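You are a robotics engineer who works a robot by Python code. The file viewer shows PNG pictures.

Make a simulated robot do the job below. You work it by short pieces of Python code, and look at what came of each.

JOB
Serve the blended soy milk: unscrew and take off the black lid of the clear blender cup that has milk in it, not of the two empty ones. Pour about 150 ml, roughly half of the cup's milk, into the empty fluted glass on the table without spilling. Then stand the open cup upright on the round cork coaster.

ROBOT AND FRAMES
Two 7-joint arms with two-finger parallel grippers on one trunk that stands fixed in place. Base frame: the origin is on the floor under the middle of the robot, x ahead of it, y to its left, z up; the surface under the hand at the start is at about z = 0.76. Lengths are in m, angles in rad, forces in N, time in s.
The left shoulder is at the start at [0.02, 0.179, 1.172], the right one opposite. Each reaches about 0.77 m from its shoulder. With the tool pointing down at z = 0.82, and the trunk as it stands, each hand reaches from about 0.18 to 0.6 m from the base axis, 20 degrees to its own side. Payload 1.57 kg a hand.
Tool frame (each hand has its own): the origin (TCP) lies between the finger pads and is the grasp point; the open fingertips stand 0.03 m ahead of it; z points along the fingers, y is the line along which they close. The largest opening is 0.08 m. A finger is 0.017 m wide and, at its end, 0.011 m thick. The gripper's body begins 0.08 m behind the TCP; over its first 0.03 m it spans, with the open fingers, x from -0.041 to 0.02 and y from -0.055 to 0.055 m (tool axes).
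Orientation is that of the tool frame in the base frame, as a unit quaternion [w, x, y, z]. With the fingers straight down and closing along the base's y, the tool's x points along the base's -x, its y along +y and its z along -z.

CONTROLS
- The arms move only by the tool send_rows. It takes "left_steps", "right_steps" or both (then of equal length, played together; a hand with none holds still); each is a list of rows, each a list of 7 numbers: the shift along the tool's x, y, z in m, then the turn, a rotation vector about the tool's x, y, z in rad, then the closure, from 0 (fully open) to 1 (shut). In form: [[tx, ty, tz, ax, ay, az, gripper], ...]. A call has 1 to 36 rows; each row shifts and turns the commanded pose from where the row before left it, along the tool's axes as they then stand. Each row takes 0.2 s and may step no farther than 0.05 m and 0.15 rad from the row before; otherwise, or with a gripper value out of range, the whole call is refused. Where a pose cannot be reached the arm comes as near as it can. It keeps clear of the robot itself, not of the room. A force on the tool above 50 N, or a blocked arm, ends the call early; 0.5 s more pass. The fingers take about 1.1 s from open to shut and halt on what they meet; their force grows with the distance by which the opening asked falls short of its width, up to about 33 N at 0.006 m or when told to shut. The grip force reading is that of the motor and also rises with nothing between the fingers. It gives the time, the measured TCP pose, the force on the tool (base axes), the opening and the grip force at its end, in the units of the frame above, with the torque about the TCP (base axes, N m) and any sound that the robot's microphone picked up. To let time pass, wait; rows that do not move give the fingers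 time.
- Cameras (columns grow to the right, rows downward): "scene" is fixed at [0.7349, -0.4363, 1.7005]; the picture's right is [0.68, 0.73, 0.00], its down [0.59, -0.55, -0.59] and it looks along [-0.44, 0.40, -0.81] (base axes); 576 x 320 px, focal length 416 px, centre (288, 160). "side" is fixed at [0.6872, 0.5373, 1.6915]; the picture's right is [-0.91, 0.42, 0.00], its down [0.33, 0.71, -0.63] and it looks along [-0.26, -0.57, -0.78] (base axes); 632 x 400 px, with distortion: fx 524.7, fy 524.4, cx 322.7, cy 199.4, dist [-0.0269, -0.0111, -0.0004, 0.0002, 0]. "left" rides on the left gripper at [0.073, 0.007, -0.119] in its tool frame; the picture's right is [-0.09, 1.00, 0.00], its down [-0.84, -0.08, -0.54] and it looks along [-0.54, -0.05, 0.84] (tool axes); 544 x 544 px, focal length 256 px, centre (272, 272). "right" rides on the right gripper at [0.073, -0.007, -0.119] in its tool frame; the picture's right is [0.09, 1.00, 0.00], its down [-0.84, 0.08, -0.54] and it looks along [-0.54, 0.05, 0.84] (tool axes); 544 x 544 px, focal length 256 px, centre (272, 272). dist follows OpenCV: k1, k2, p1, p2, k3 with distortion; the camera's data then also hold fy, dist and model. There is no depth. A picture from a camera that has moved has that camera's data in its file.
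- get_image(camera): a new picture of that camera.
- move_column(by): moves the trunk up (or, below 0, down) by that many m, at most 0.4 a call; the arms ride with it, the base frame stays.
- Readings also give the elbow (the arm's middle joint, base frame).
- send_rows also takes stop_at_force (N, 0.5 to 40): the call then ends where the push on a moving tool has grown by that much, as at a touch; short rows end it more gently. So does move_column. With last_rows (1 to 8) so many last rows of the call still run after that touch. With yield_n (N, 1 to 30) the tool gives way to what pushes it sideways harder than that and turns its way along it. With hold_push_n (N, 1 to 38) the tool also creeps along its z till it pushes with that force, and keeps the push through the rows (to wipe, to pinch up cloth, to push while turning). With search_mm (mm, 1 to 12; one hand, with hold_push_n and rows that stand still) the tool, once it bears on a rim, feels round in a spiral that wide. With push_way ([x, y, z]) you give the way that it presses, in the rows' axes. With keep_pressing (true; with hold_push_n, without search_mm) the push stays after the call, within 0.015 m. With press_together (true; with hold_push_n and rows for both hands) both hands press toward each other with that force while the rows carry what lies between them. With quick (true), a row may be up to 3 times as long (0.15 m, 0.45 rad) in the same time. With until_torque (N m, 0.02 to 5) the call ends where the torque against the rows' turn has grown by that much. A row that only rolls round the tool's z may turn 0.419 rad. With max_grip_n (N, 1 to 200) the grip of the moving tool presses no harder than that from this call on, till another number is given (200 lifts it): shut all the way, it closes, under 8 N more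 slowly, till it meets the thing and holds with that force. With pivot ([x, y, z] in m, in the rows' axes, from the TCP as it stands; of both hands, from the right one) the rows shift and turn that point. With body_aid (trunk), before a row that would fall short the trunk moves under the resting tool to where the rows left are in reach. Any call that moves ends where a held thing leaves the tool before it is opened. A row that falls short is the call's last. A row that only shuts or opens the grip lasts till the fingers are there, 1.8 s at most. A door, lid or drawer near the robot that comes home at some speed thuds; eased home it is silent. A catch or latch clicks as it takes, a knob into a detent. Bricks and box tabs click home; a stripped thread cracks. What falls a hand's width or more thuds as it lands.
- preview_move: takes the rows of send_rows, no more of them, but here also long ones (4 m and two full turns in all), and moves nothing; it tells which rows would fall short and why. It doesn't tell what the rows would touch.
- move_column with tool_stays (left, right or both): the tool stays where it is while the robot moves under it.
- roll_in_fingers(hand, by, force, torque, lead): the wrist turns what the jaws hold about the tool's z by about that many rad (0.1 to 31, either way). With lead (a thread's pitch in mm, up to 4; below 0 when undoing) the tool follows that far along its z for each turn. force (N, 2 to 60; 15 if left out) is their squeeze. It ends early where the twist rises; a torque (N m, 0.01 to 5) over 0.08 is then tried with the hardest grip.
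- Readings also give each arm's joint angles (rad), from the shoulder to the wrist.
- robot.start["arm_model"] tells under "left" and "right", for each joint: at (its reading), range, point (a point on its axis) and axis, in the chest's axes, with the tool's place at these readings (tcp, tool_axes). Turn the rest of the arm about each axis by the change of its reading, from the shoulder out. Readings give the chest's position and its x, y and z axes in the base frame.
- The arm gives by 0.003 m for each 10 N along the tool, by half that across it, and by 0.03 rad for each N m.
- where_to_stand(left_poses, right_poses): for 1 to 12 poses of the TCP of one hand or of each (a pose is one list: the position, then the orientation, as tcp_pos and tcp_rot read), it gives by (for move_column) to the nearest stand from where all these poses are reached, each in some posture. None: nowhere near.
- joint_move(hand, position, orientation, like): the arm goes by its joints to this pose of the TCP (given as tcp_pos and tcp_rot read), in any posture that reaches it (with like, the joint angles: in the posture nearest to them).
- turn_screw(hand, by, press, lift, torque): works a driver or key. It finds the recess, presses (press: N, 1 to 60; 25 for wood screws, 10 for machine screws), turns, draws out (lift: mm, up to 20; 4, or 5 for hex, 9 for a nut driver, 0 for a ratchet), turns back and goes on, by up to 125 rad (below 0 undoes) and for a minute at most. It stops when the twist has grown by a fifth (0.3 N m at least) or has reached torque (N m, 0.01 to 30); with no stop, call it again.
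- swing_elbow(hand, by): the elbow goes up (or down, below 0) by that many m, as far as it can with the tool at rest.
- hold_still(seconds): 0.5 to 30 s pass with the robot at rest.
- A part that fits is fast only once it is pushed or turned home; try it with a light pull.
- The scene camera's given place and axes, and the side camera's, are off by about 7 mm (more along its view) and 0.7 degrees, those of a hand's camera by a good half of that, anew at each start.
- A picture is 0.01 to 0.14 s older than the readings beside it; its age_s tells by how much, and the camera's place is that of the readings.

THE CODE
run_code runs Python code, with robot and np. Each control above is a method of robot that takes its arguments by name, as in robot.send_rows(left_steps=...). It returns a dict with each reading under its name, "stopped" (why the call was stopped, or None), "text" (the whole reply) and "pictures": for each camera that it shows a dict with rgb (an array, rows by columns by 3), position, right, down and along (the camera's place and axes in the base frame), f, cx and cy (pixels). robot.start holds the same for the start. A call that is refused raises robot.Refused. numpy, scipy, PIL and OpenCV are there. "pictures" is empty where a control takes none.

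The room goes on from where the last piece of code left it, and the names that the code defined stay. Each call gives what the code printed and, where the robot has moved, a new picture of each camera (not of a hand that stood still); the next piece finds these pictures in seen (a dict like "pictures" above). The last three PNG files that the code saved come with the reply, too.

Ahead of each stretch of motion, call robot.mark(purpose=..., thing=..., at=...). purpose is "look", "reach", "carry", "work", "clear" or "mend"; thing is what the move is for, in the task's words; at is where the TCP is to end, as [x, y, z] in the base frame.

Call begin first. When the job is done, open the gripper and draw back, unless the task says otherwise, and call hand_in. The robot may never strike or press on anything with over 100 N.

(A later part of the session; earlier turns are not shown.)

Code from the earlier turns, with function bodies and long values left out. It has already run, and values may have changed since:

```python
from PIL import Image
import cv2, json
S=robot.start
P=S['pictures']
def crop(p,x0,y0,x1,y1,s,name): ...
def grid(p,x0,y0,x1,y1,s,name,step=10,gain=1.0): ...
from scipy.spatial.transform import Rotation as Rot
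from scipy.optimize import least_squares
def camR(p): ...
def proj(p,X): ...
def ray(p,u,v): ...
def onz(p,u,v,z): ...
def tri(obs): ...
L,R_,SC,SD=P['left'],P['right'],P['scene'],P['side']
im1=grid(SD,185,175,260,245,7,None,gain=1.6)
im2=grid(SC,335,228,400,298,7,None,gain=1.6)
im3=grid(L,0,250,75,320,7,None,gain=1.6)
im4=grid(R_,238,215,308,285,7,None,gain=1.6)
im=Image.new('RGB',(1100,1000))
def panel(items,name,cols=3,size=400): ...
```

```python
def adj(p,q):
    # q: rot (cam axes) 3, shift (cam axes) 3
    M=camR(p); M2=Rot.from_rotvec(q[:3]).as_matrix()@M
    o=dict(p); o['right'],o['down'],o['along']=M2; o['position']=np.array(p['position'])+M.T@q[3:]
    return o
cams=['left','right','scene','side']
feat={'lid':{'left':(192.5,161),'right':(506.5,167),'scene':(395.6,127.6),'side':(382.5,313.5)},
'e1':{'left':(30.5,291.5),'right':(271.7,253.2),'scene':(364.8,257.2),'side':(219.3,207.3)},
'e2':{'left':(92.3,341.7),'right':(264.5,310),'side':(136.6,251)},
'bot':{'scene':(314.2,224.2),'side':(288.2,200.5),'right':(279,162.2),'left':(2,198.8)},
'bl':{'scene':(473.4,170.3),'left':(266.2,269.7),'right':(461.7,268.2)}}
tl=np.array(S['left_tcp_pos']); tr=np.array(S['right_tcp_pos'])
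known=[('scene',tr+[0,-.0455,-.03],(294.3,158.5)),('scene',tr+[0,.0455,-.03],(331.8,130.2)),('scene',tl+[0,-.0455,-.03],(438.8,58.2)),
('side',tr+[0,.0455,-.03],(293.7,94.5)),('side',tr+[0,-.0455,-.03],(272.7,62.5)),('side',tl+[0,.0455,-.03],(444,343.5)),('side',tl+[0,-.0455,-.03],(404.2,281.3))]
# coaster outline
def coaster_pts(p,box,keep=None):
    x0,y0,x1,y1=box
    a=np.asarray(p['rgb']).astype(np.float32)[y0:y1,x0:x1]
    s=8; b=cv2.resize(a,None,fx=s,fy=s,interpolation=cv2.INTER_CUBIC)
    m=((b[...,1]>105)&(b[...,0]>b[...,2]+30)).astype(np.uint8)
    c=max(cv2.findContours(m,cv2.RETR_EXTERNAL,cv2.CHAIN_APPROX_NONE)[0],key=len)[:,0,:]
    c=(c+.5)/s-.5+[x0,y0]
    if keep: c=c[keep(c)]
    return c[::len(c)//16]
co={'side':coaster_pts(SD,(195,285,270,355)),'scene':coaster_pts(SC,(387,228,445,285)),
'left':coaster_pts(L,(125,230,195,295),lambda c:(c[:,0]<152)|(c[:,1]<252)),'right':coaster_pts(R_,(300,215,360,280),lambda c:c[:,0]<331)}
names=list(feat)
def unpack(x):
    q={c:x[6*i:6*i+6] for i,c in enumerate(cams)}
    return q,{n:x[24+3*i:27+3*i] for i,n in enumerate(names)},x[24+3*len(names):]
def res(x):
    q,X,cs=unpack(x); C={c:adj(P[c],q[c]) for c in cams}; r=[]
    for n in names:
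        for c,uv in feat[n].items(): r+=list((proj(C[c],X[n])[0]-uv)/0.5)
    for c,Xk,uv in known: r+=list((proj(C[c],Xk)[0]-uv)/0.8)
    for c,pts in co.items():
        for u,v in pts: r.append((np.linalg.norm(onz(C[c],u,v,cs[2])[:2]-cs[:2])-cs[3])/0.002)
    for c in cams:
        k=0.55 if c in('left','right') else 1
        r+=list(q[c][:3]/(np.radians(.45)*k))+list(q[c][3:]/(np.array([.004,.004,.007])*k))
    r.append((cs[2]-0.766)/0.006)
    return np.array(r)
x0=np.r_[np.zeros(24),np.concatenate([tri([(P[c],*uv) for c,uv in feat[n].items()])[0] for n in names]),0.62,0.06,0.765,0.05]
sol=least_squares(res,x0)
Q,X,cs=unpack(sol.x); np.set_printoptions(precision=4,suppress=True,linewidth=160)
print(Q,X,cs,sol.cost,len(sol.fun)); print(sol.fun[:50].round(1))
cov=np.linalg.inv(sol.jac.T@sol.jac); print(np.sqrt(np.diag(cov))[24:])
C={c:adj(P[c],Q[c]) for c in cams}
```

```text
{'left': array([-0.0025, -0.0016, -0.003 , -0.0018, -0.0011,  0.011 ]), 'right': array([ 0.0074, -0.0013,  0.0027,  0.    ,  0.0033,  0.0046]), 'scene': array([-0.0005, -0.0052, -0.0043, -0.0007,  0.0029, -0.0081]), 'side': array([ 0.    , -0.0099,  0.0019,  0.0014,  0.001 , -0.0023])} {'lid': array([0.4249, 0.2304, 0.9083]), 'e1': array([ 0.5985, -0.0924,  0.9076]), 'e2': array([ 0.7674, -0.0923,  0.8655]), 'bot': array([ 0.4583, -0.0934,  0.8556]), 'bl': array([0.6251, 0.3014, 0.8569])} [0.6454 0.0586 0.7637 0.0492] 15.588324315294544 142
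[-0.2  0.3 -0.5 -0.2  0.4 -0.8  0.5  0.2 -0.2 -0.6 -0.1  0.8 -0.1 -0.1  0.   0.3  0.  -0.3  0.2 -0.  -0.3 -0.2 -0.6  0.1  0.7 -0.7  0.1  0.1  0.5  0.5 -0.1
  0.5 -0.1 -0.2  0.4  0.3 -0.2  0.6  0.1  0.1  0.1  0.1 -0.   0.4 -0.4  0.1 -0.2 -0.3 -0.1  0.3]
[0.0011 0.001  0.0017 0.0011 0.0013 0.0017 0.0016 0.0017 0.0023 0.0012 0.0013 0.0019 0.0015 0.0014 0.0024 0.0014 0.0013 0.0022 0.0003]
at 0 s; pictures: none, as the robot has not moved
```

```python
def fitcirc(obs,x0,fix=None):
    def r(x):
        x=x.copy()
        if fix:
            for k,v in fix.items(): x[k]=v
        out=[]
        for c,pts in obs:
            th=np.linspace(0,2*np.pi,721)
            e=proj(c,np.stack([x[0]+x[3]*np.cos(th),x[1]+x[3]*np.sin(th),0*th+x[2]],1))
            cen=e.mean(0)
            for p in pts:
                d=np.linalg.norm(e-p,axis=1); i=min(d.argmin(),719); t=e[i+1]-e[i]; n=np.array([t[1],-t[0]])/np.linalg.norm(t)
                out.append(n@(p-e[i]))
        return np.array(out)
    s=least_squares(r,np.array(x0,float),diff_step=1e-3)
    x=s.x.copy()
    if fix:
        for k,v in fix.items(): x[k]=v
    return x,np.round(s.fun,1)
def z2(x0,y0,s,pts): return [np.array([x0+a/s-.5,y0+b/s-.5]) for a,b in pts]
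# lid top outer
obs=[(C['left'],z2(140,105,9,[(146,430),(185,285),(290,192),(180,600),(300,752),(500,828),(650,785)])),
(C['side'],z2(345,280,11,[(400,96),(230,160),(560,140),(680,260),(702,370),(430,607),(250,540),(150,330)])),
(C['scene'],z2(360,105,12,[(430,104),(300,155),(560,140),(645,270),(470,402)])),
(C['right'],z2(425,115,9,[(1030,215),(660,748),(900,650),(1000,540),(500,600),(590,390)]))]
print('lid top',fitcirc(obs,[.425,.23,.915,.038]))
obs=[(C['side'],z2(345,280,11,[(170,560),(260,655),(430,695),(560,660),(640,590)])),
(C['scene'],z2(360,105,12,[(225,350),(300,450),(440,492),(560,465)])),
(C['right'],z2(425,115,9,[(375,530),(410,400),(520,270),(650,190),(395,635)])),
(C['left'],z2(140,105,9,[(700,255),(770,370),(795,480)]))]
print('lid bottom',fitcirc(obs,[.425,.23,.885,.038]))
obs=[(C['side'],z2(345,280,11,[(150,790),(220,895),(345,942),(450,905),(500,850)])),
(C['scene'],z2(360,105,12,[(175,690),(220,760),(320,793),(410,760)])),
(C['right'],z2(425,115,9,[(60,380),(100,270),(200,180),(95,465)]))]
print('cup bottom',fitcirc(obs,[.425,.23,.765,.03]))
print('cup bottom',fitcirc(obs,[.425,.23,.765,.03],{0:.425,1:.2304}))
obs=[(C['side'],z2(298,108,10,[(100,225),(140,135),(290,82),(430,125),(490,225),(440,325),(290,372),(160,335)])),
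(C['scene'],z2(204,178,10,[(100,300),(150,195),(300,133),(440,190),(487,300),(430,420),(280,477),(150,420)])),
(C['right'],z2(140,0,9,[(132,30),(128,180),(165,400),(300,595),(520,682),(700,605),(785,450),(803,290),(760,70)]))]
print('glass rim',fitcirc(obs,[.32,-.21,.89,.04]))
obs=[(C['side'],z2(298,108,10,[(185,605),(290,645),(390,605)])),
(C['scene'],z2(204,178,10,[(260,595),(330,622),(420,595)]))]
print('glass bottom',fitcirc(obs,[.32,-.21,.765,.025],{2:.762}))
# tabs
print('tab1',tri([(C['left'],210.5,123.5),(C['side'],408.3,325)]))
print('tab2',tri([(C['left'],219,187.8),(C['side'],365.3,340),(C['scene'],410.8,139.8)]))
print('tab3',tri([(C['right'],465.5,157.8),(C['scene'],381.5,143)]))
```

```text
lid top (array([0.425 , 0.2303, 0.918 , 0.041 ]), array([ 0. , -0.6, -0.7,  0. , -0. , -0.2, -0.2, -0.2,  0. ,  0.1, -0.1,  0.3, -0.2, -0.3,  0.2,  0.5,  1.7,  0.1, -0. , -0.7, -0.4, -0.2,  0. ,  0.8,  0.5,
        1.2]))
lid bottom (array([0.425 , 0.2304, 0.8873, 0.0418]), array([-0.1, -0.4,  0.4,  0.5,  0.4,  0.2, -0.2, -0.2, -0.5,  0.5, -0.2,  0. ,  0.2,  0. , -0.8, -0.2,  0.3]))
cup bottom (array([0.4252, 0.2299, 0.7637, 0.0308]), array([-0.3,  0.2, -0.1,  0.2, -0.1,  0. , -0.4, -0.4, -0.1,  0.4,  0.4, -0.3,  0.1]))
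cup bottom (array([0.425 , 0.2304, 0.7627, 0.0306]), array([-0.5,  0.2,  0.2,  0.5,  0.1, -0. , -0.5, -0.4, -0.2,  0.2,  0.3, -0.3, -0.2]))
glass rim (array([ 0.3167, -0.2126,  0.8934,  0.0435]), array([ 1. ,  0.2, -0.5, -0.4, -0.2, -0.6, -0.8, -0.5,  0.9,  0.2, -0.2, -0. , -0.6, -0.7, -0.2,  1.3, -0.4,  0.5, -0.9, -0.6,  0.5,  0.3,  0.3,  0.3,  0. ]))
glass bottom (array([ 0.3131, -0.215 ,  0.762 ,  0.0208]), array([-1.9,  3.3, -1.4,  1.1,  1.5, -2. ]))
tab1 (array([0.3876, 0.2563, 0.8819]), [array([-0.1,  0. ]), array([0., 0.])])
tab2 (array([0.466 , 0.2494, 0.8799]), [array([-0.9, -0.6]), array([-0.5,  0.7]), array([ 0.1, -0.3])])
tab3 (array([0.4216, 0.1864, 0.8792]), [array([-0.1, -0. ]), array([ 0.1, -0.1])])
at 0 s; pictures: none, as the robot has not moved
```

```python
from scipy.ndimage import map_coordinates
def sample(c,X,img=None):
    uv=proj(c,X); a=np.asarray(c['rgb'] if img is None else img).astype(np.float32)
    return np.stack([map_coordinates(a[...,k],[uv[:,1],uv[:,0]],order=3,mode='nearest') for k in range(3)],1)
cup=np.array([0.425,0.2303])
# rectified side profile: plane through the axis, perpendicular to the horizontal view direction
def profile(c,ctr,z0,z1,w=0.06,s=5000):
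    d=ctr-np.array(c['position'])[:2]; d/=np.linalg.norm(d); t=np.array([d[1],-d[0]])
    us=np.arange(-w,w,1/s); zs=np.arange(z1,z0,-1/s)
    U,Z=np.meshgrid(us,zs)
    X=np.stack([ctr[0]+U.ravel()*t[0],ctr[1]+U.ravel()*t[1],Z.ravel()],1)
    return sample(c,X).reshape(len(zs),len(us),3),us,zs
ims=[]
for k in ('side','right','scene'):
    im,us,zs=profile(C[k],cup,0.74,0.95,w=0.055,s=4000)
    dist=np.linalg.norm(cup-np.array(C[k]['position'])[:2])
    for z in (0.91,0.90,0.89,0.87,0.85,0.83,0.81,0.79,0.775):
        i=np.abs(zs-z).argmin(); row=im[i-4:i+5].mean(0)
        g=np.linalg.norm(np.gradient(row,axis=0),axis=1)
        m1=(us<-0.027)&(us>-0.047); m2=(us>0.027)&(us<0.047)
        a=us[m1][g[m1].argmax()]; b=us[m2][g[m2].argmax()]
        h=(b-a)/2; r=h*dist/np.hypot(dist,h)
        print(k,z,round(a,4),round(b,4),'dia',round(2*r,4))
    ims.append(255*(im.clip(0,255)/255)**(1/1.5))
Image.fromarray(np.concatenate(ims,1).astype(np.uint8)).save('a.png')
```

```text
side 0.91 -0.0425 0.028 dia 0.0702
side 0.9 -0.042 0.0353 dia 0.0769
side 0.89 -0.042 0.042 dia 0.0836
side 0.87 -0.042 0.04 dia 0.0816
side 0.85 -0.038 0.0395 dia 0.0771
side 0.83 -0.0337 0.0335 dia 0.067
side 0.81 -0.0357 0.035 dia 0.0705
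side 0.79 -0.0345 0.0328 dia 0.067
side 0.775 -0.0335 0.0313 dia 0.0645
right 0.91 -0.0422 0.0425 dia 0.0841
right 0.9 -0.043 0.0408 dia 0.0831
right 0.89 -0.0405 0.0425 dia 0.0824
right 0.87 -0.041 0.0408 dia 0.0812
right 0.85 -0.0325 0.0328 dia 0.065
right 0.83 -0.0365 0.037 dia 0.0731
right 0.81 -0.035 0.0355 dia 0.0701
right 0.79 -0.0335 0.0343 dia 0.0674
right 0.775 -0.0325 0.0333 dia 0.0655
scene 0.91 -0.04 0.0413 dia 0.0811
scene 0.9 -0.0407 0.0415 dia 0.0821
scene 0.89 -0.0412 0.0288 dia 0.0699
scene 0.87 -0.0377 0.0395 dia 0.0771
scene 0.85 -0.0372 0.0298 dia 0.0669
scene 0.83 -0.036 0.035 dia 0.0709
scene 0.81 -0.035 0.0363 dia 0.0712
scene 0.79 -0.033 0.0343 dia 0.0672
scene 0.775 -0.0322 0.0325 dia 0.0647
at 0 s; pictures: a.png
```

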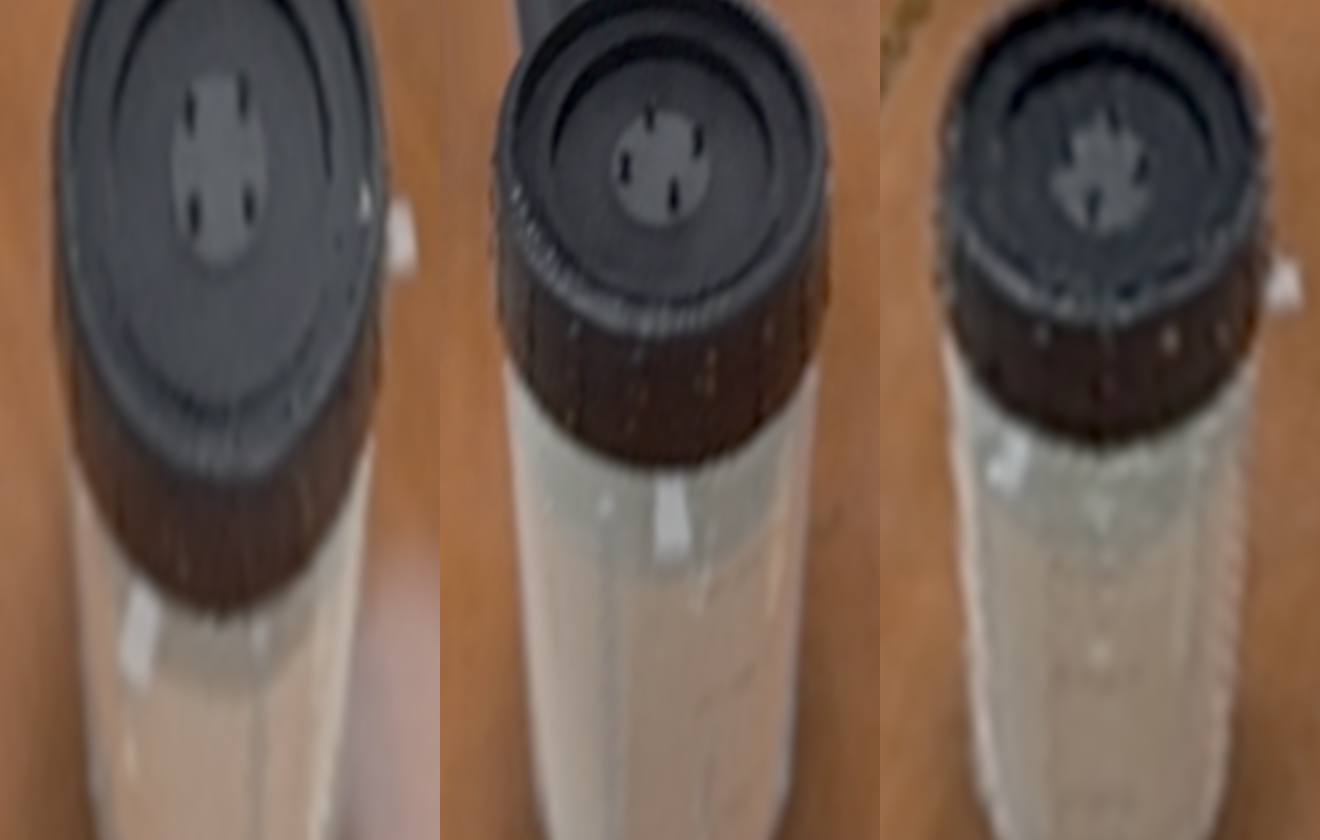

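```python
from scipy.spatial.transform import Slerp
from scipy.interpolate import CubicSpline, PchipInterpolator
AM=S['arm_model']
def q2R(q): return Rot.from_quat([q[1],q[2],q[3],q[0]])
def R2q(R): x,y,z,w=R.as_quat(); return [w,x,y,z]
def fk(h,q,chest=np.array([0.0002,0.0004,1.171])):
    m=AM[h]; R=np.eye(3); t=np.zeros(3); pts=[]
    for i in range(7):
        a=np.array(m['axis'][i],float); a/=np.linalg.norm(a); p=np.array(m['point'][i])
        pts.append(R@p+t+chest)
        Ri=Rot.from_rotvec(a*(q[i]-m['at'][i])).as_matrix()
        t=t+R@(p-Ri@p); R=R@Ri
    return R@np.array(m['tcp'])+t+chest, Rot.from_matrix(R@np.array(m['tool_axes']).T), np.array(pts)
def ik(h,p,R,q0,chest=np.array([0.0002,0.0004,1.171])):
    rg=np.array(AM[h]['range']); q0=np.clip(q0,rg[:,0]+1e-3,rg[:,1]-1e-3)
    def r(q):
        a,b,_=fk(h,q,chest); return np.r_[(a-p)*100,(b*R.inv()).as_rotvec()*30,(q-q0)*0.05]
    s=least_squares(r,q0,bounds=(rg[:,0],rg[:,1])); a,b,pts=fk(h,s.x,chest)
    return s.x,np.linalg.norm(a-p),pts
def side_R(h,p):
    h=np.radians(h);p=np.radians(p)
    z=np.array([np.cos(p)*np.cos(h),np.cos(p)*np.sin(h),-np.sin(p)]); x=np.array([np.sin(p)*np.cos(h),np.sin(p)*np.sin(h),np.cos(p)])
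    return Rot.from_matrix(np.stack([x,np.cross(z,x),z],1))
def down_R(yaw): return side_R(yaw,90)   # yaw = heading of the tool's x (camera side)
def to_rows(p0,R0,poses,grips):
    rows=[]
    for (p,R),g in zip(poses,grips):
        rows.append([float(v) for v in np.r_[R0.inv().apply(p-p0),(R0.inv()*R).as_rotvec(),g]]); p0,R0=p,R
    return rows
def ease(n):
    t=np.arange(1,n+1)/n; return t-np.sin(2*np.pi*t)/(2*np.pi)*0.85
def chk(rows):
    r=np.array(rows); return round(np.linalg.norm(r[:,:3],axis=1).max(),4),round(np.linalg.norm(r[:,3:6],axis=1).max(),4)
cmd={h:(np.array(S[h+'_tcp_pos']),q2R(S[h+'_tcp_rot'])) for h in ('left','right')}
qr=np.array(AM['right']['at']); ql=np.array(AM['left']['at'])
for nm,p,R in [('grasp',[.425,.23,.815],side_R(45,20)),('grasp',[.425,.23,.815],side_R(35,20)),('coaster',[.645,.059,.82],side_R(10,20)),('coaster',[.645,.059,.82],side_R(20,20)),('pour',[.41,-.24,.93],Rot.from_rotvec(-np.radians(75)*np.array([np.cos(1.2),np.sin(1.2),0]))*side_R(69,20))]:
    q,e,pts=ik('right',np.array(p),R,np.array([1.0,0.5,-1.0,1.3,0,0,0.]))
    print(nm,q.round(2),round(e,4),pts[3],pts[5])
    print(robot.where_to_stand(right_poses=[list(p)+R2q(R)])['text'])
for yaw in (180,90,0,-30):
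    q,e,pts=ik('left',np.array([.425,.23,.94]),down_R(yaw),ql+np.r_[np.zeros(6),np.radians(yaw-180)]); print(yaw,q.round(2),round(e,4),pts[3])
# neighbours
print('bowl',tri([(C['scene'],272.5,276.2),(C['side'],262,174),(C['right'],198.5,153.5)]))
print('edge',[onz(C['scene'],u,v,.761) for u,v in [(220,226),(300,162),(380,98)]])
```

```text
grasp [ 1.05 -0.03 -1.99  1.35 -0.44 -0.75 -1.27] 0.0 [ 0.2671 -0.1454  1.0175] [0.2854 0.0905 0.8868]
by: -0.1
grasp [ 1.   -0.09 -1.96  1.32 -0.37 -0.95 -1.31] 0.0 [ 0.2564 -0.1253  1.0067] [0.2633 0.1168 0.8868]
by: -0.1
coaster [ 1.05 -0.1  -1.75  0.6  -0.32 -0.58 -1.2 ] 0.0 [ 0.2668 -0.1232  1.0237] [0.4506 0.0247 0.8918]
by: -0.2
coaster [ 1.09 -0.01 -1.82  0.67 -0.46 -0.42 -1.06] 0.0 [ 0.2747 -0.1496  1.0295] [ 0.4596 -0.0085  0.8918]
by: -0.2
pour [ 0.76  1.41 -1.47  1.75  0.56  0.68  2.37] 0.0 [ 0.0735 -0.4619  1.1194] [ 0.274  -0.3988  0.9494]
by: 0.0
180 [ 1.48  0.94 -1.52  1.72  1.52 -1.56  0.78] 0.0 [0.2137 0.3985 1.1553]
90 [ 1.48  0.94 -1.52  1.72  1.52 -1.56 -0.79] 0.0 [0.2137 0.3985 1.1553]
0 [ 1.48  0.94 -1.52  1.72  1.52 -1.56 -2.36] 0.0 [0.2137 0.3985 1.1553]
-30 [ 1.49  0.94 -1.53  1.72  1.52 -1.55 -2.89] 0.0 [0.2137 0.3985 1.1558]
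bowl (array([ 0.4676, -0.2327,  0.8   ]), [array([-0.7,  0.6]), array([ 0. , -0.7]), array([1.8, 0.6])])
edge [array([ 0.2686, -0.2309,  0.761 ]), array([0.2633, 0.0555, 0.761 ]), array([0.2567, 0.415 , 0.761 ])]
at 0 s; pictures: scene, side
```

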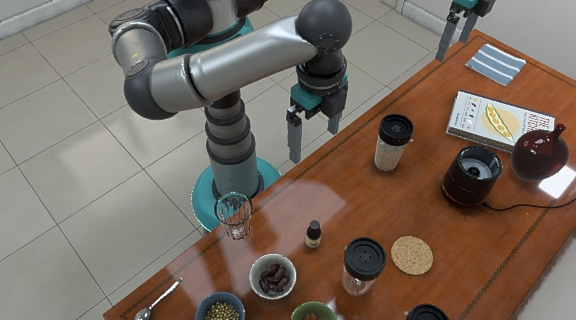

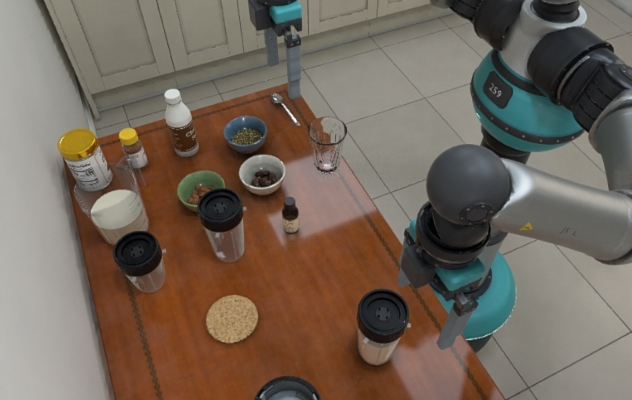

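```python
def path(p0,R0,wps,n):
    # smooth path through waypoints [(p,R)...], eased in time
    ps=[p0]+[np.array(w[0],float) for w in wps]; Rs=[R0]+[w[1] for w in wps]
    d=[0]
    for i in range(1,len(ps)): d.append(d[-1]+max(np.linalg.norm(ps[i]-ps[i-1])/0.05,(Rs[i-1].inv()*Rs[i]).magnitude()/0.15,1e-6))
    d=np.array(d)/d[-1]; s=np.clip(ease(n),0,1)
    pi=PchipInterpolator(d,np.array(ps)); 
    if len(Rs)>2:
        from scipy.spatial.transform import RotationSpline
        ri=RotationSpline(d,Rot.concatenate(Rs))
    else: ri=Slerp(d,Rot.concatenate(Rs))
    return [(pi(t),ri(t)) for t in s]
def hv(h): return np.array([np.cos(np.radians(h)),np.sin(np.radians(h)),0])
G=np.array([0.425,0.2303,0.815])
for H in (45,55):
    Rg=side_R(H,20)
    wps=[([0.42,0.0,1.09],side_R(H+65,68)),(G-0.10*hv(H)+[0,0,0.03],Rg),(G,Rg)]
    ps=path(*cmd['right'],wps,36)
    rows=to_rows(*cmd['right'],ps,[0]*36); print(chk(rows))
    r=robot.preview_move(right_steps=rows); print(r['text'], r.keys())
```

```text
(np.float64(0.0351), np.float64(0.1929))
every row is in reach dict_keys(['stopped', 'text', 'every row is in reach', 'pictures'])
(np.float64(0.0321), np.float64(0.1833))
every row is in reach dict_keys(['stopped', 'text', 'every row is in reach', 'pictures'])
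at 0 s; pictures: scene, side
```

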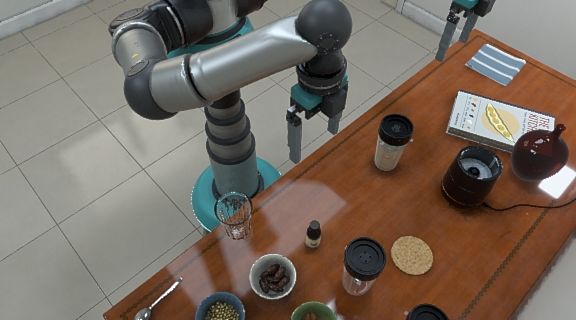

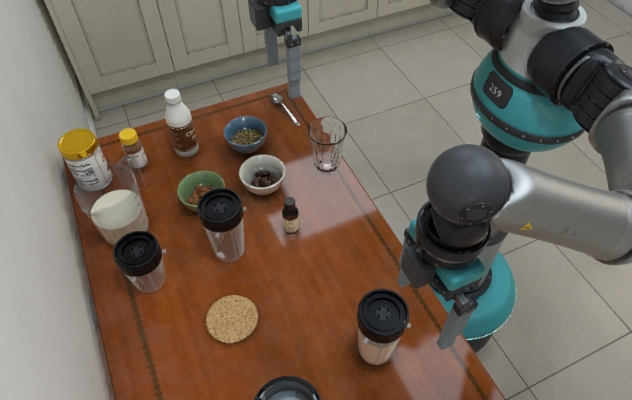

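```python
def ease(n,r=0.25):
    t=(np.arange(n*20)+.5)/(n*20); v=np.minimum(1,np.minimum(t/r,(1-t)/r)); v=np.sin(v*np.pi/2)**1.3
    s=np.cumsum(v); s/=s[-1]; return s[19::20]
H=47; Rg=side_R(H,20)
psR=path(*cmd['right'],[([0.415,0.02,1.03],side_R(H+62,58)),(G-0.095*hv(H)+[0,0,0.012],Rg)],36)
s=ease(36); p0,R0=cmd['left']; p1=np.array([0.425,0.2303,0.972])
psL=[(p0+(p1-p0)*t,down_R(180-200*t)) for t in s]
rR=to_rows(*cmd['right'],psR,[0]*36); rL=to_rows(*cmd['left'],psL,[0]*36); print(chk(rR),chk(rL))
q=qr.copy()
for p,R in psR[::4]+[psR[-1]]:
    q,e,pts=ik('right',p,R,q); print(p,q.round(2),round(e,4),pts[3],pts[5])
print(robot.preview_move(left_steps=rL,right_steps=rR)['text'])
```

```text
(np.float64(0.0191), np.float64(0.0938)) (np.float64(0.0069), np.float64(0.1224))
[ 0.4494 -0.1072  1.1816] [ 1.93  0.44 -1.36  1.24 -1.36  2.01 -2.25] 0.0 [ 0.2763 -0.2771  1.273 ] [ 0.4497 -0.1071  1.3916]
[ 0.4468 -0.0944  1.1682] [ 1.9   0.42 -1.37  1.23 -1.31  1.99 -2.09] 0.0 [ 0.2808 -0.2725  1.2655] [ 0.4581 -0.1022  1.3777]
[ 0.4398 -0.0648  1.1351] [ 1.82  0.4  -1.38  1.22 -1.22  1.91 -1.75] 0.0 [ 0.2893 -0.266   1.2458] [ 0.4731 -0.0919  1.3406]
[ 0.4303 -0.0302  1.0936] [ 1.72  0.41 -1.39  1.28 -1.15  1.76 -1.38] 0.0 [ 0.2944 -0.2698  1.2177] [ 0.4784 -0.0856  1.2904]
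[0.4194 0.006  1.048 ] [ 1.6   0.48 -1.4   1.45 -1.14  1.49 -1.02] 0.0 [ 0.2915 -0.2877  1.1832] [ 0.4635 -0.085   1.2321]
[0.4071 0.0439 0.9983] [ 1.45  0.57 -1.43  1.7  -1.29  1.11 -0.67] 0.0 [ 0.2789 -0.3126  1.1429] [ 0.4219 -0.0842  1.1641]
[0.3923 0.0837 0.9423] [ 1.17  0.61 -1.4   1.93 -1.84  0.77 -0.15] 0.0 [ 0.2572 -0.3216  1.0757] [ 0.3571 -0.0705  1.0804]
[0.3755 0.1249 0.8816] [ 0.6   0.45 -1.16  1.98 -2.68  0.74  0.24] 0.0 [ 0.1829 -0.2823  0.9509] [ 0.284  -0.0339  0.984 ]
[0.3628 0.1548 0.8362] [-0.08 -0.03 -0.65  1.84 -2.86  0.64 -0.38] 0.0 [ 0.02   -0.1536  0.8795] [0.2347 0.0071 0.9127]
[0.3602 0.1608 0.827 ] [-0.15 -0.1  -0.61  1.8  -2.86  0.57 -0.47] 0.0 [ 0.0009 -0.1328  0.8827] [0.2256 0.0165 0.8988]
every row is in reach
at 0 s; pictures: scene, side
```

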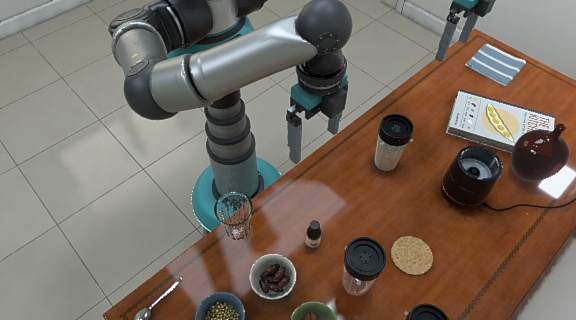

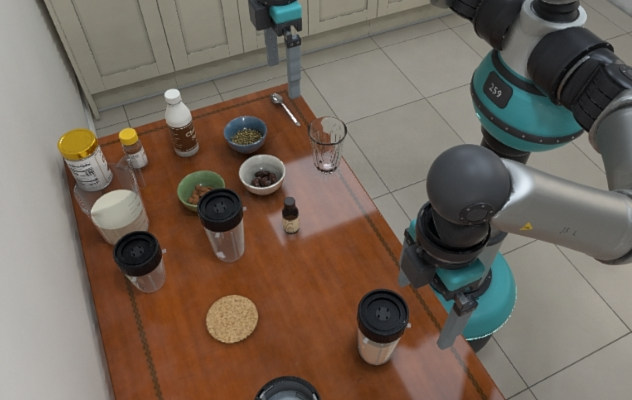

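```python
GL=np.array([0.3167,-0.2126,0.8934]); CO=np.array([0.6454,0.0586,0.765])
def pour_pose(hd,th,lip,pitch=20,hl=0.09,rl=0.038):
    a=hv(hd); left=hv(hd+90); Rt=Rot.from_rotvec(-np.radians(th)*a)
    return np.array(lip)-Rt.apply(left*rl+np.array([0,0,hl])), Rt*side_R(hd,pitch)
def seq(H,hp,hc):
    Rg=side_R(H,20)
    w=[(np.array([0.415,0.02,1.03]),side_R(H+62,58)),(G-0.095*hv(H)+[0,0,0.012],Rg),(G,Rg),(G+[0,-0.02,0.1],Rg),(np.array([0.43,0.0,0.99]),side_R((H+hp)/2,20)),(np.array([0.43,-0.24,0.98]),side_R(hp,20))]
    w+=[pour_pose(hp,45,GL+[0,0,0.05]),pour_pose(hp,80,GL+[0,0,0.03]),pour_pose(hp,45,GL+[0,0,0.05]),(np.array([0.43,-0.24,0.98]),side_R(hp,20))]
    w+=[(np.array([0.52,0.0,0.99]),side_R((hp+hc)/2,20)),(CO+[0,0,0.14],side_R(hc,20)),(CO+[0,0,0.054],side_R(hc,20)),(CO+[0,0,0.07]-0.09*hv(hc),side_R(hc,20))]
    return w
for H_,hp,hc in ((47,70,12),(70,70,15),(85,75,15)):
    w=seq(H_,hp,hc); rows=to_rows(*cmd['right'],w,[0]*len(w))
    print(H_,hp,hc,robot.preview_move(right_steps=rows)['text'])
qg,e,pts=ik('right',G-0.095*hv(47)+[0,0,0.012],side_R(47,20),np.array([1.05,0.1,-1.9,1.6,-0.44,-0.75,-1.27])); print(qg,e,pts[3])
for t in np.linspace(0,1,11):
    p,R,pts=fk('right',qr+(qg-qr)*t); print(round(t,1),p,R.as_matrix()[:,2],pts[3],pts[5])
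```

```text
47 70 12 right hand would fall short: row 12, 13, 14 (row 12: joint 5 at its end (1 is at the shoulder); short by 0.097 m and 0.297 rad; another posture of the arm reaches the last pose; with body_aid the robot looks for a place from which the rows are in reach)
70 70 15 right hand would fall short: row 12, 13, 14 (row 12: joint 5 at its end (1 is at the shoulder); short by 0.08 m and 0.244 rad; another posture of the arm reaches the last pose; with body_aid the robot looks for a place from which the rows are in reach)
85 75 15 right hand would fall short: row 12, 13, 14 (row 12: joint 5 at its end (1 is at the shoulder); short by 0.076 m and 0.244 rad; another posture of the arm reaches the last pose; with body_aid the robot looks for a place from which the rows are in reach)
[ 1.0264  0.2524 -2.0114  1.7995 -0.5237 -0.916  -1.3721] 4.656962557361689e-07 [ 0.2607 -0.2267  1.0113]
0.0 [ 0.4499 -0.1069  1.1809] [ 0.0004  0.0006 -1.    ] [ 0.277  -0.277   1.2712] [ 0.4498 -0.1071  1.3909]
0.1 [ 0.4621 -0.0426  1.1269] [-0.      0.1985 -0.9801] [ 0.2872 -0.2716  1.2466] [ 0.4621 -0.0844  1.3327]
0.2 [0.4607 0.0203 1.0806] [-0.0255  0.3995 -0.9164] [ 0.295  -0.2662  1.2209] [ 0.4661 -0.0636  1.273 ]
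0.3 [0.4503 0.078  1.0432] [-0.0534  0.5854 -0.809 ] [ 0.3001 -0.261   1.1945] [ 0.4615 -0.045   1.213 ]
0.4 [0.436  0.1271 1.0141] [-0.059   0.7415 -0.6684] [ 0.3025 -0.2558  1.1675] [ 0.4483 -0.0286  1.1544]
0.5 [0.4222 0.1652 0.9902] [-0.0231  0.8567 -0.5152] [ 0.3022 -0.2507  1.1403] [ 0.427  -0.0147  1.0984]
0.6 [0.4113 0.1909 0.9674] [ 0.0627  0.9244 -0.3762] [ 0.2992 -0.2457  1.1132] [ 0.3982 -0.0033  1.0463]
0.7 [0.4031 0.2032 0.9412] [ 0.1932  0.9411 -0.2775] [ 0.2934 -0.2408  1.0865] [0.3625 0.0055 0.9994]
0.8 [0.3946 0.202  0.9088] [ 0.3503  0.9059 -0.2379] [ 0.285  -0.236   1.0604] [0.321  0.0118 0.9587]
0.9 [0.3817 0.1876 0.8698] [ 0.5082  0.8201 -0.2628] [ 0.2741 -0.2313  1.0353] [0.275  0.0154 0.9249]
1.0 [0.3602 0.1608 0.827 ] [ 0.6409  0.6872 -0.342 ] [ 0.2607 -0.2267  1.0113] [0.2256 0.0165 0.8988]
at 0 s; pictures: scene, side
```

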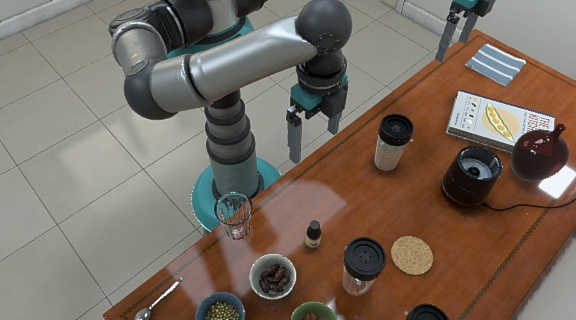

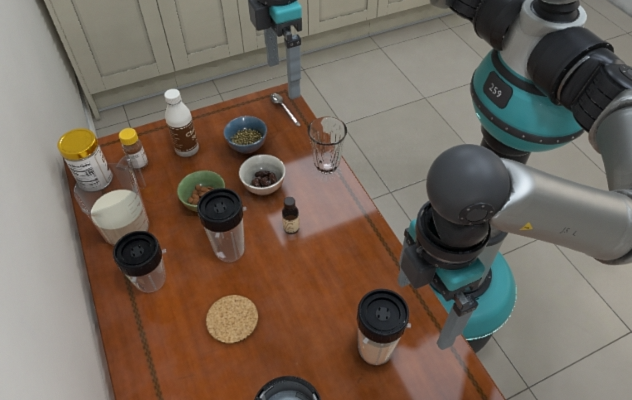

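```python
def jl(q0,q1,ts):
    out=[]
    for t in ts:
        p,R,_=fk('right',q0+(q1-q0)*t); out.append((p,R))
    return out
for H_,hp,hc in ((47,70,12),(47,45,12),(47,30,12),(35,45,12)):
    qg,e,pts=ik('right',G-0.095*hv(H_)+[0,0,0.012],side_R(H_,20),np.array([1.05,0.1,-1.9,1.6,-0.44,-0.75,-1.27]))
    w=jl(qr,qg,np.linspace(0,1,16)[1:])+seq(H_,hp,hc)[2:]; rows=to_rows(*cmd['right'],w,[0]*len(w))
    print(H_,hp,hc,len(rows),robot.preview_move(right_steps=rows)['text'])
```

```text
47 70 12 27 right hand would fall short: row 25, 26, 27 (row 25: joint 5 at its end (1 is at the shoulder); short by 0.095 m and 0.279 rad; another posture of the arm reaches the last pose; with body_aid the robot looks for a place from which the rows are in reach)
47 45 12 27 right hand would fall short: row 20, 24, 25, 26, 27 (row 20: joint 7 at its end (1 is at the shoulder); short by 0.053 m and 0.436 rad; another posture of the arm reaches the last pose; with body_aid the robot looks for a place from which the rows are in reach)
47 30 12 27 every row is in reach
35 45 12 27 right hand would fall short: row 20, 21, 22, 23 (row 20: joint 7 at its end (1 is at the shoulder); short by 0.053 m and 0.436 rad; another posture of the arm reaches the last pose; with body_aid the robot looks for a place from which the rows are in reach)
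at 0 s; pictures: scene, side
```

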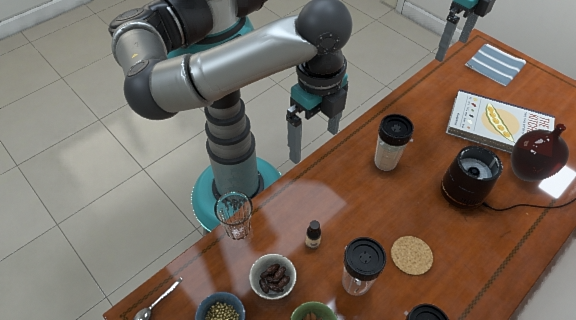

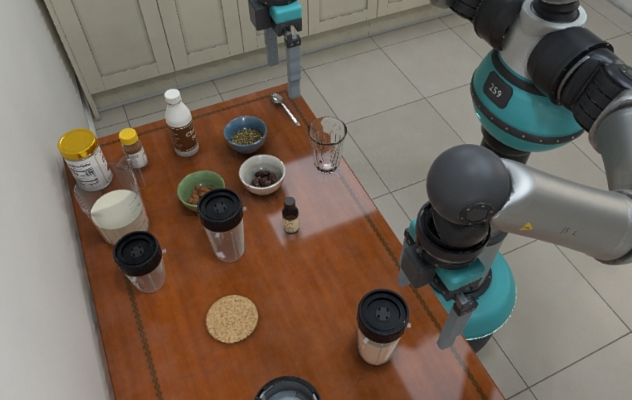

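```python
robot.mark(purpose="reach",thing="black lid of the blender cup with milk",at=[0.425,0.2303,0.972])
r=robot.send_rows(left_steps=rL); print(r['text'])
cmd['left']=psL[-1]
last=r
```

```text
clock: 7.4
left_tcp_pos: [0.4264, 0.2308, 0.9717]
left_tcp_rot: [0.0, 0.985, -0.173, -0.001]
left_wrist_force: [-0.6, 0.0, 0.0]
left_wrist_torque: [-0.01, -0.02, -0.04]
left_width: 0.0799
left_finger_force: 0.2
left_joint angles: [1.59, 0.941, -1.574, 1.714, 1.587, -1.583, -2.716]
left_elbow: [0.216, 0.3975, 1.1781]
right_tcp_pos: [0.4495, -0.1077, 1.182]
right_tcp_rot: [0.0, 0.001, 1.0, -0.001]
right_wrist_force: [-0.6, -0.5, -0.6]
right_wrist_torque: [0.0, 0.0, 0.02]
right_width: 0.0798
right_finger_force: 0.1
right_joint angles: [1.915, 0.442, -1.353, 1.255, -1.367, 2.005, -2.244]
right_elbow: [0.2751, -0.2809, 1.2718]
left joints allow a turn about the tool's z of: [0.175, -5.585]
trunk travel left (down, up): [-0.225, 0.345]
chest position: [0.0004, -0.0009, 1.1745]
chest axes: [[1.0, 0.0, 0.0], [0.0, 1.0, 0.0], [0.0, 0.0, 1.0]]
at 7 s; pictures: scene, left, side
```

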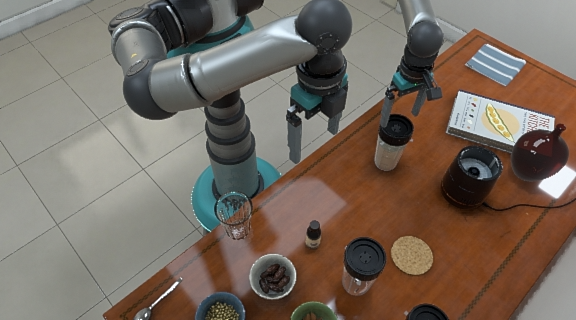

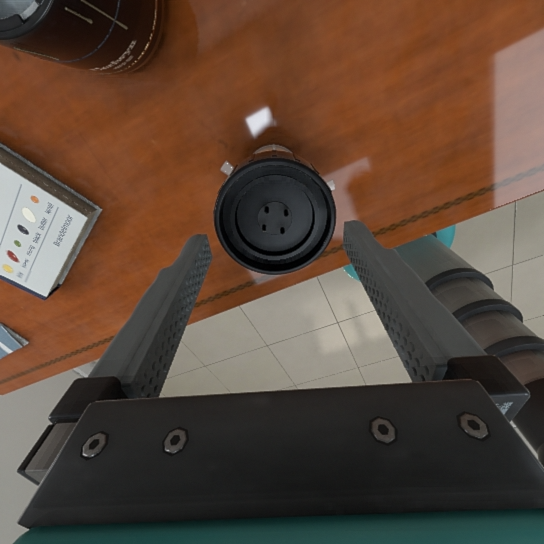

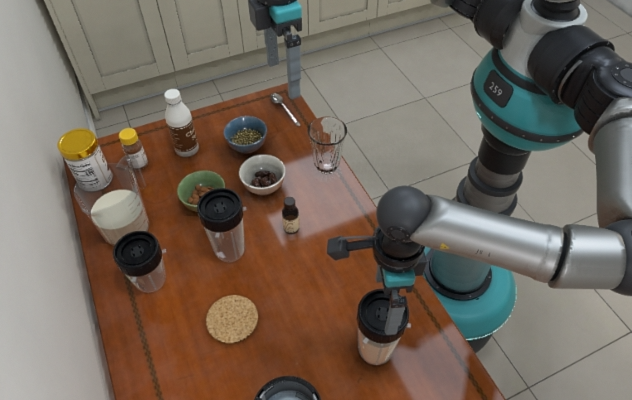

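```python
L2=seen['left']; print({a:b for a,b in L2.items() if a!='rgb'})
grid(L2,195,135,365,285,7,'a.png',gain=2.0)
grid(seen['side'],315,180,455,375,6,'b.png',gain=1.5)
```

```text
{'position': array([0.4934, 0.1986, 1.0908]), 'right': array([-0.4248, -0.9053,  0.0018]), 'down': array([-0.7594,  0.3573,  0.5437]), 'along': array([-0.4929,  0.2295, -0.8392]), 'f': 256.2, 'cx': 272.0, 'cy': 272.0, 'age_s': 0.025}
at 7 s; pictures: a.png, b.png
```

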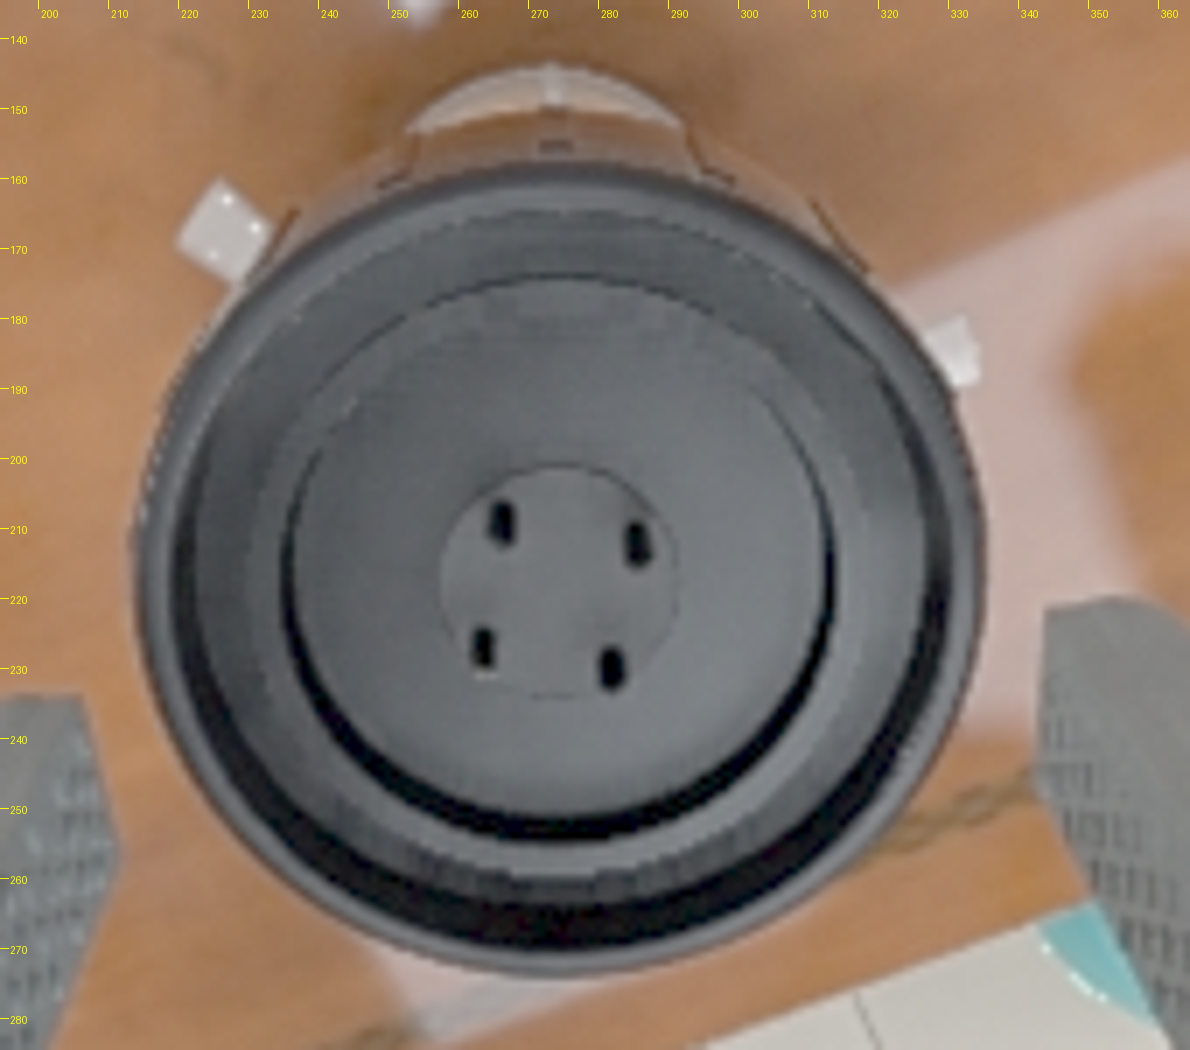

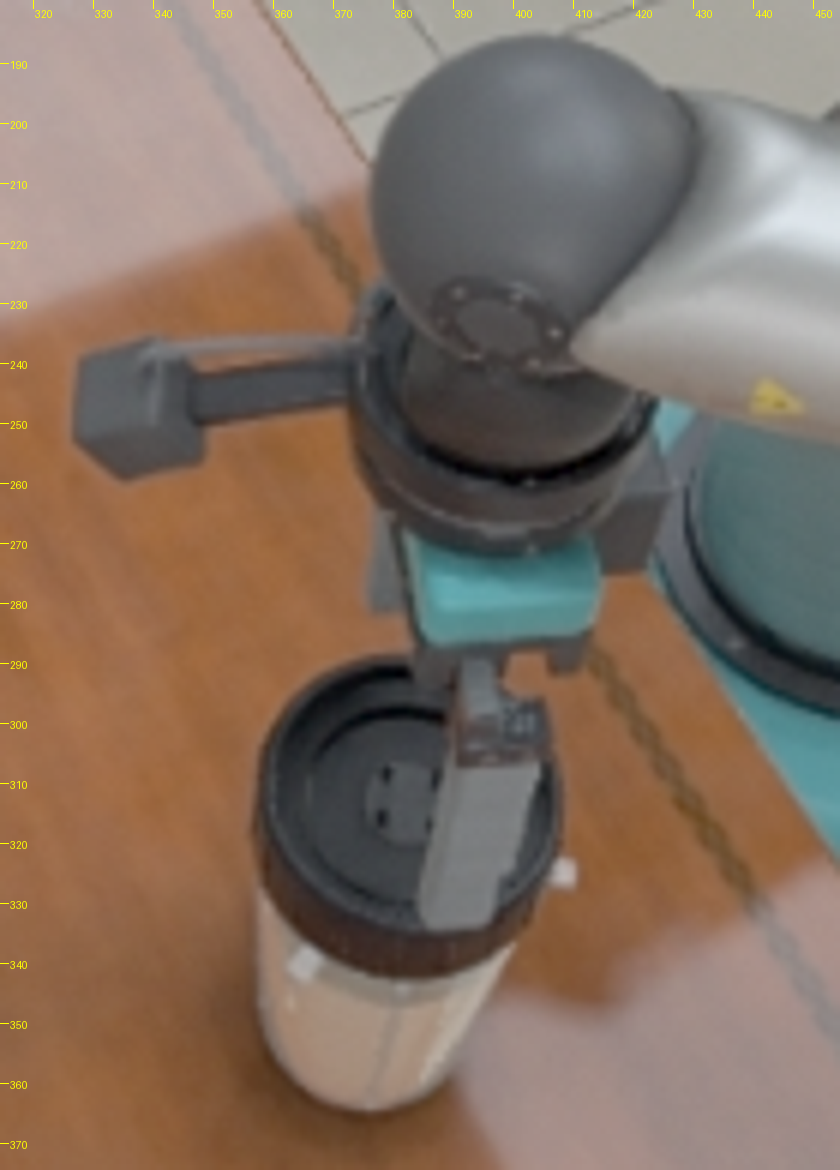

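```python
grid(P['right'],185,205,215,250,14,None,step=5,gain=1.5).save('a.png')
im=Image.new('RGB',(900,650)); im.paste(grid(P['right'],185,205,215,250,14,None,step=5,gain=1.5),(0,0)); im.paste(grid(P['right'],325,215,355,260,14,None,step=5,gain=1.5),(450,0)); im.save('a.png')
P2=dict(P); P2['left2']=L2
feat['lid']['left2']=(274.4,217.3)
Rl=q2R(S['left_tcp_rot']); Rr=q2R(S['right_tcp_rot'])
known2=known+[('left',tl+Rl.apply([.0085,-.04,.03]),(206.3,233.7)),('left',tl+Rl.apply([-.0085,-.04,.03]),(212,256.5)),('left',tl+Rl.apply([.0085,.04,.03]),(343.8,221.3)),('left',tl+Rl.apply([-.0085,.04,.03]),(342.3,244.5))]
def res(x):
    q,X,cs=unpack(x); C={c:adj(P2[c],q[c.rstrip('2')]) for c in P2}; r=[]
    for n in names:
        for c,uv in feat[n].items(): r+=list((proj(C[c],X[n])[0]-uv)/0.5)
    for c,Xk,uv in known2: r+=list((proj(C[c],Xk)[0]-uv)/(0.8 if c in('scene','side') else 1.2))
    for c,pts in co.items():
        for u,v in pts: r.append((np.linalg.norm(onz(C[c],u,v,cs[2])[:2]-cs[:2])-cs[3])/0.002)
    for c in cams:
        k=0.6 if c in('left','right') else 1
        r+=list(q[c][:3]/(np.radians(.45)*k))+list(q[c][3:]/(np.array([.004,.004,.012])*k))
    r.append((cs[2]-0.766)/0.006)
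    return np.array(r)
sol=least_squares(res,sol.x); Q,X,cs=unpack(sol.x); print(Q,X,cs,sol.cost); print(sol.fun[:60].round(1))
C={c:adj(P2[c],Q[c.rstrip('2')]) for c in P2}
c2=C['left2']
def circ(name,pts,z0,r0):
    print(name,fitcirc([(c2,z2(195,135,7,pts))],[X['lid'][0],X['lid'][1],z0,r0],{0:X['lid'][0],1:X['lid'][1]}))
circ('outer top',[(134,570),(987,560),(555,980),(260,860),(860,860),(555,160)],.918,.041)
circ('rim inner top',[(168,570),(952,560),(555,955),(555,210)],.918,.038)
circ('rim inner foot',[(195,570),(925,560),(555,903)],.91,.038)
circ('ring outer top',[(248,570),(870,565),(555,875),(555,279)],.915,.03)
circ('ring inner top',[(281,570),(836,565),(555,843)],.915,.027)
circ('ring inner foot',[(294,570),(824,565),(555,815)],.91,.027)
circ('disc',[(440,580),(680,575),(560,463),(560,697)],.91,.012)
```

```text
{'left': array([-0.0016,  0.0007, -0.004 , -0.0022, -0.0002,  0.0139]), 'right': array([ 0.0085, -0.0002,  0.0018, -0.0008,  0.0037,  0.0061]), 'scene': array([ 0.003 , -0.0047, -0.0048, -0.0005,  0.0009, -0.0113]), 'side': array([ 0.0016, -0.0059, -0.0009,  0.0039, -0.0001, -0.002 ])} {'lid': array([0.427 , 0.2295, 0.9072]), 'e1': array([ 0.6   , -0.0934,  0.9069]), 'e2': array([ 0.7691, -0.0939,  0.8649]), 'bot': array([ 0.4599, -0.0944,  0.8546]), 'bl': array([0.6271, 0.2999, 0.8564])} [0.6475 0.0574 0.7629 0.0492] 15.108482732735224
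[-0.2 -0.  -0.5 -0.2  0.7 -0.3 -0.6  0.3 -0.   0.4 -0.3 -0.6 -0.   0.7 -0.2 -0.1 -0.1  0.5  0.  -0.   0.  -0.  -0.  -0.1 -0.2  0.2  0.6 -0.7  0.1 -0.1  0.4
  0.4 -0.3  0.7 -0.1 -0.1  0.5  0.3 -0.1  0.2 -0.  -0.2 -0.3 -0.4  0.2  0.3 -0.2 -0.   0.3 -0.4  0.4  0.1 -0.1 -1.3  0.4  0.7 -0.1 -1.3 -0.2  1.5]
outer top (array([0.427 , 0.2295, 0.9178, 0.0406]), array([ 0.3,  0.4, -0.5,  0.2, -0.1, -0.3]))
rim inner top (array([0.427 , 0.2295, 0.9189, 0.037 ]), array([-0.1,  0.2, -0.1, -0.1]))
rim inner foot (array([0.427 , 0.2295, 0.9101, 0.0359]), array([ 0., -0.,  0.]))
ring outer top (array([0.427 , 0.2295, 0.9135, 0.0303]), array([-0. ,  0.3, -0.2, -0.1]))
ring inner top (array([0.427 , 0.2295, 0.9124, 0.0271]), array([-0.2,  0.2, -0. ]))
ring inner foot (array([0.427 , 0.2295, 0.9073, 0.0265]), array([-0.,  0., -0.]))
disc (array([0.427 , 0.2295, 0.908 , 0.0121]), array([ 0.3,  0.1, -0.2, -0.2]))
at 7 s; pictures: a.png
```

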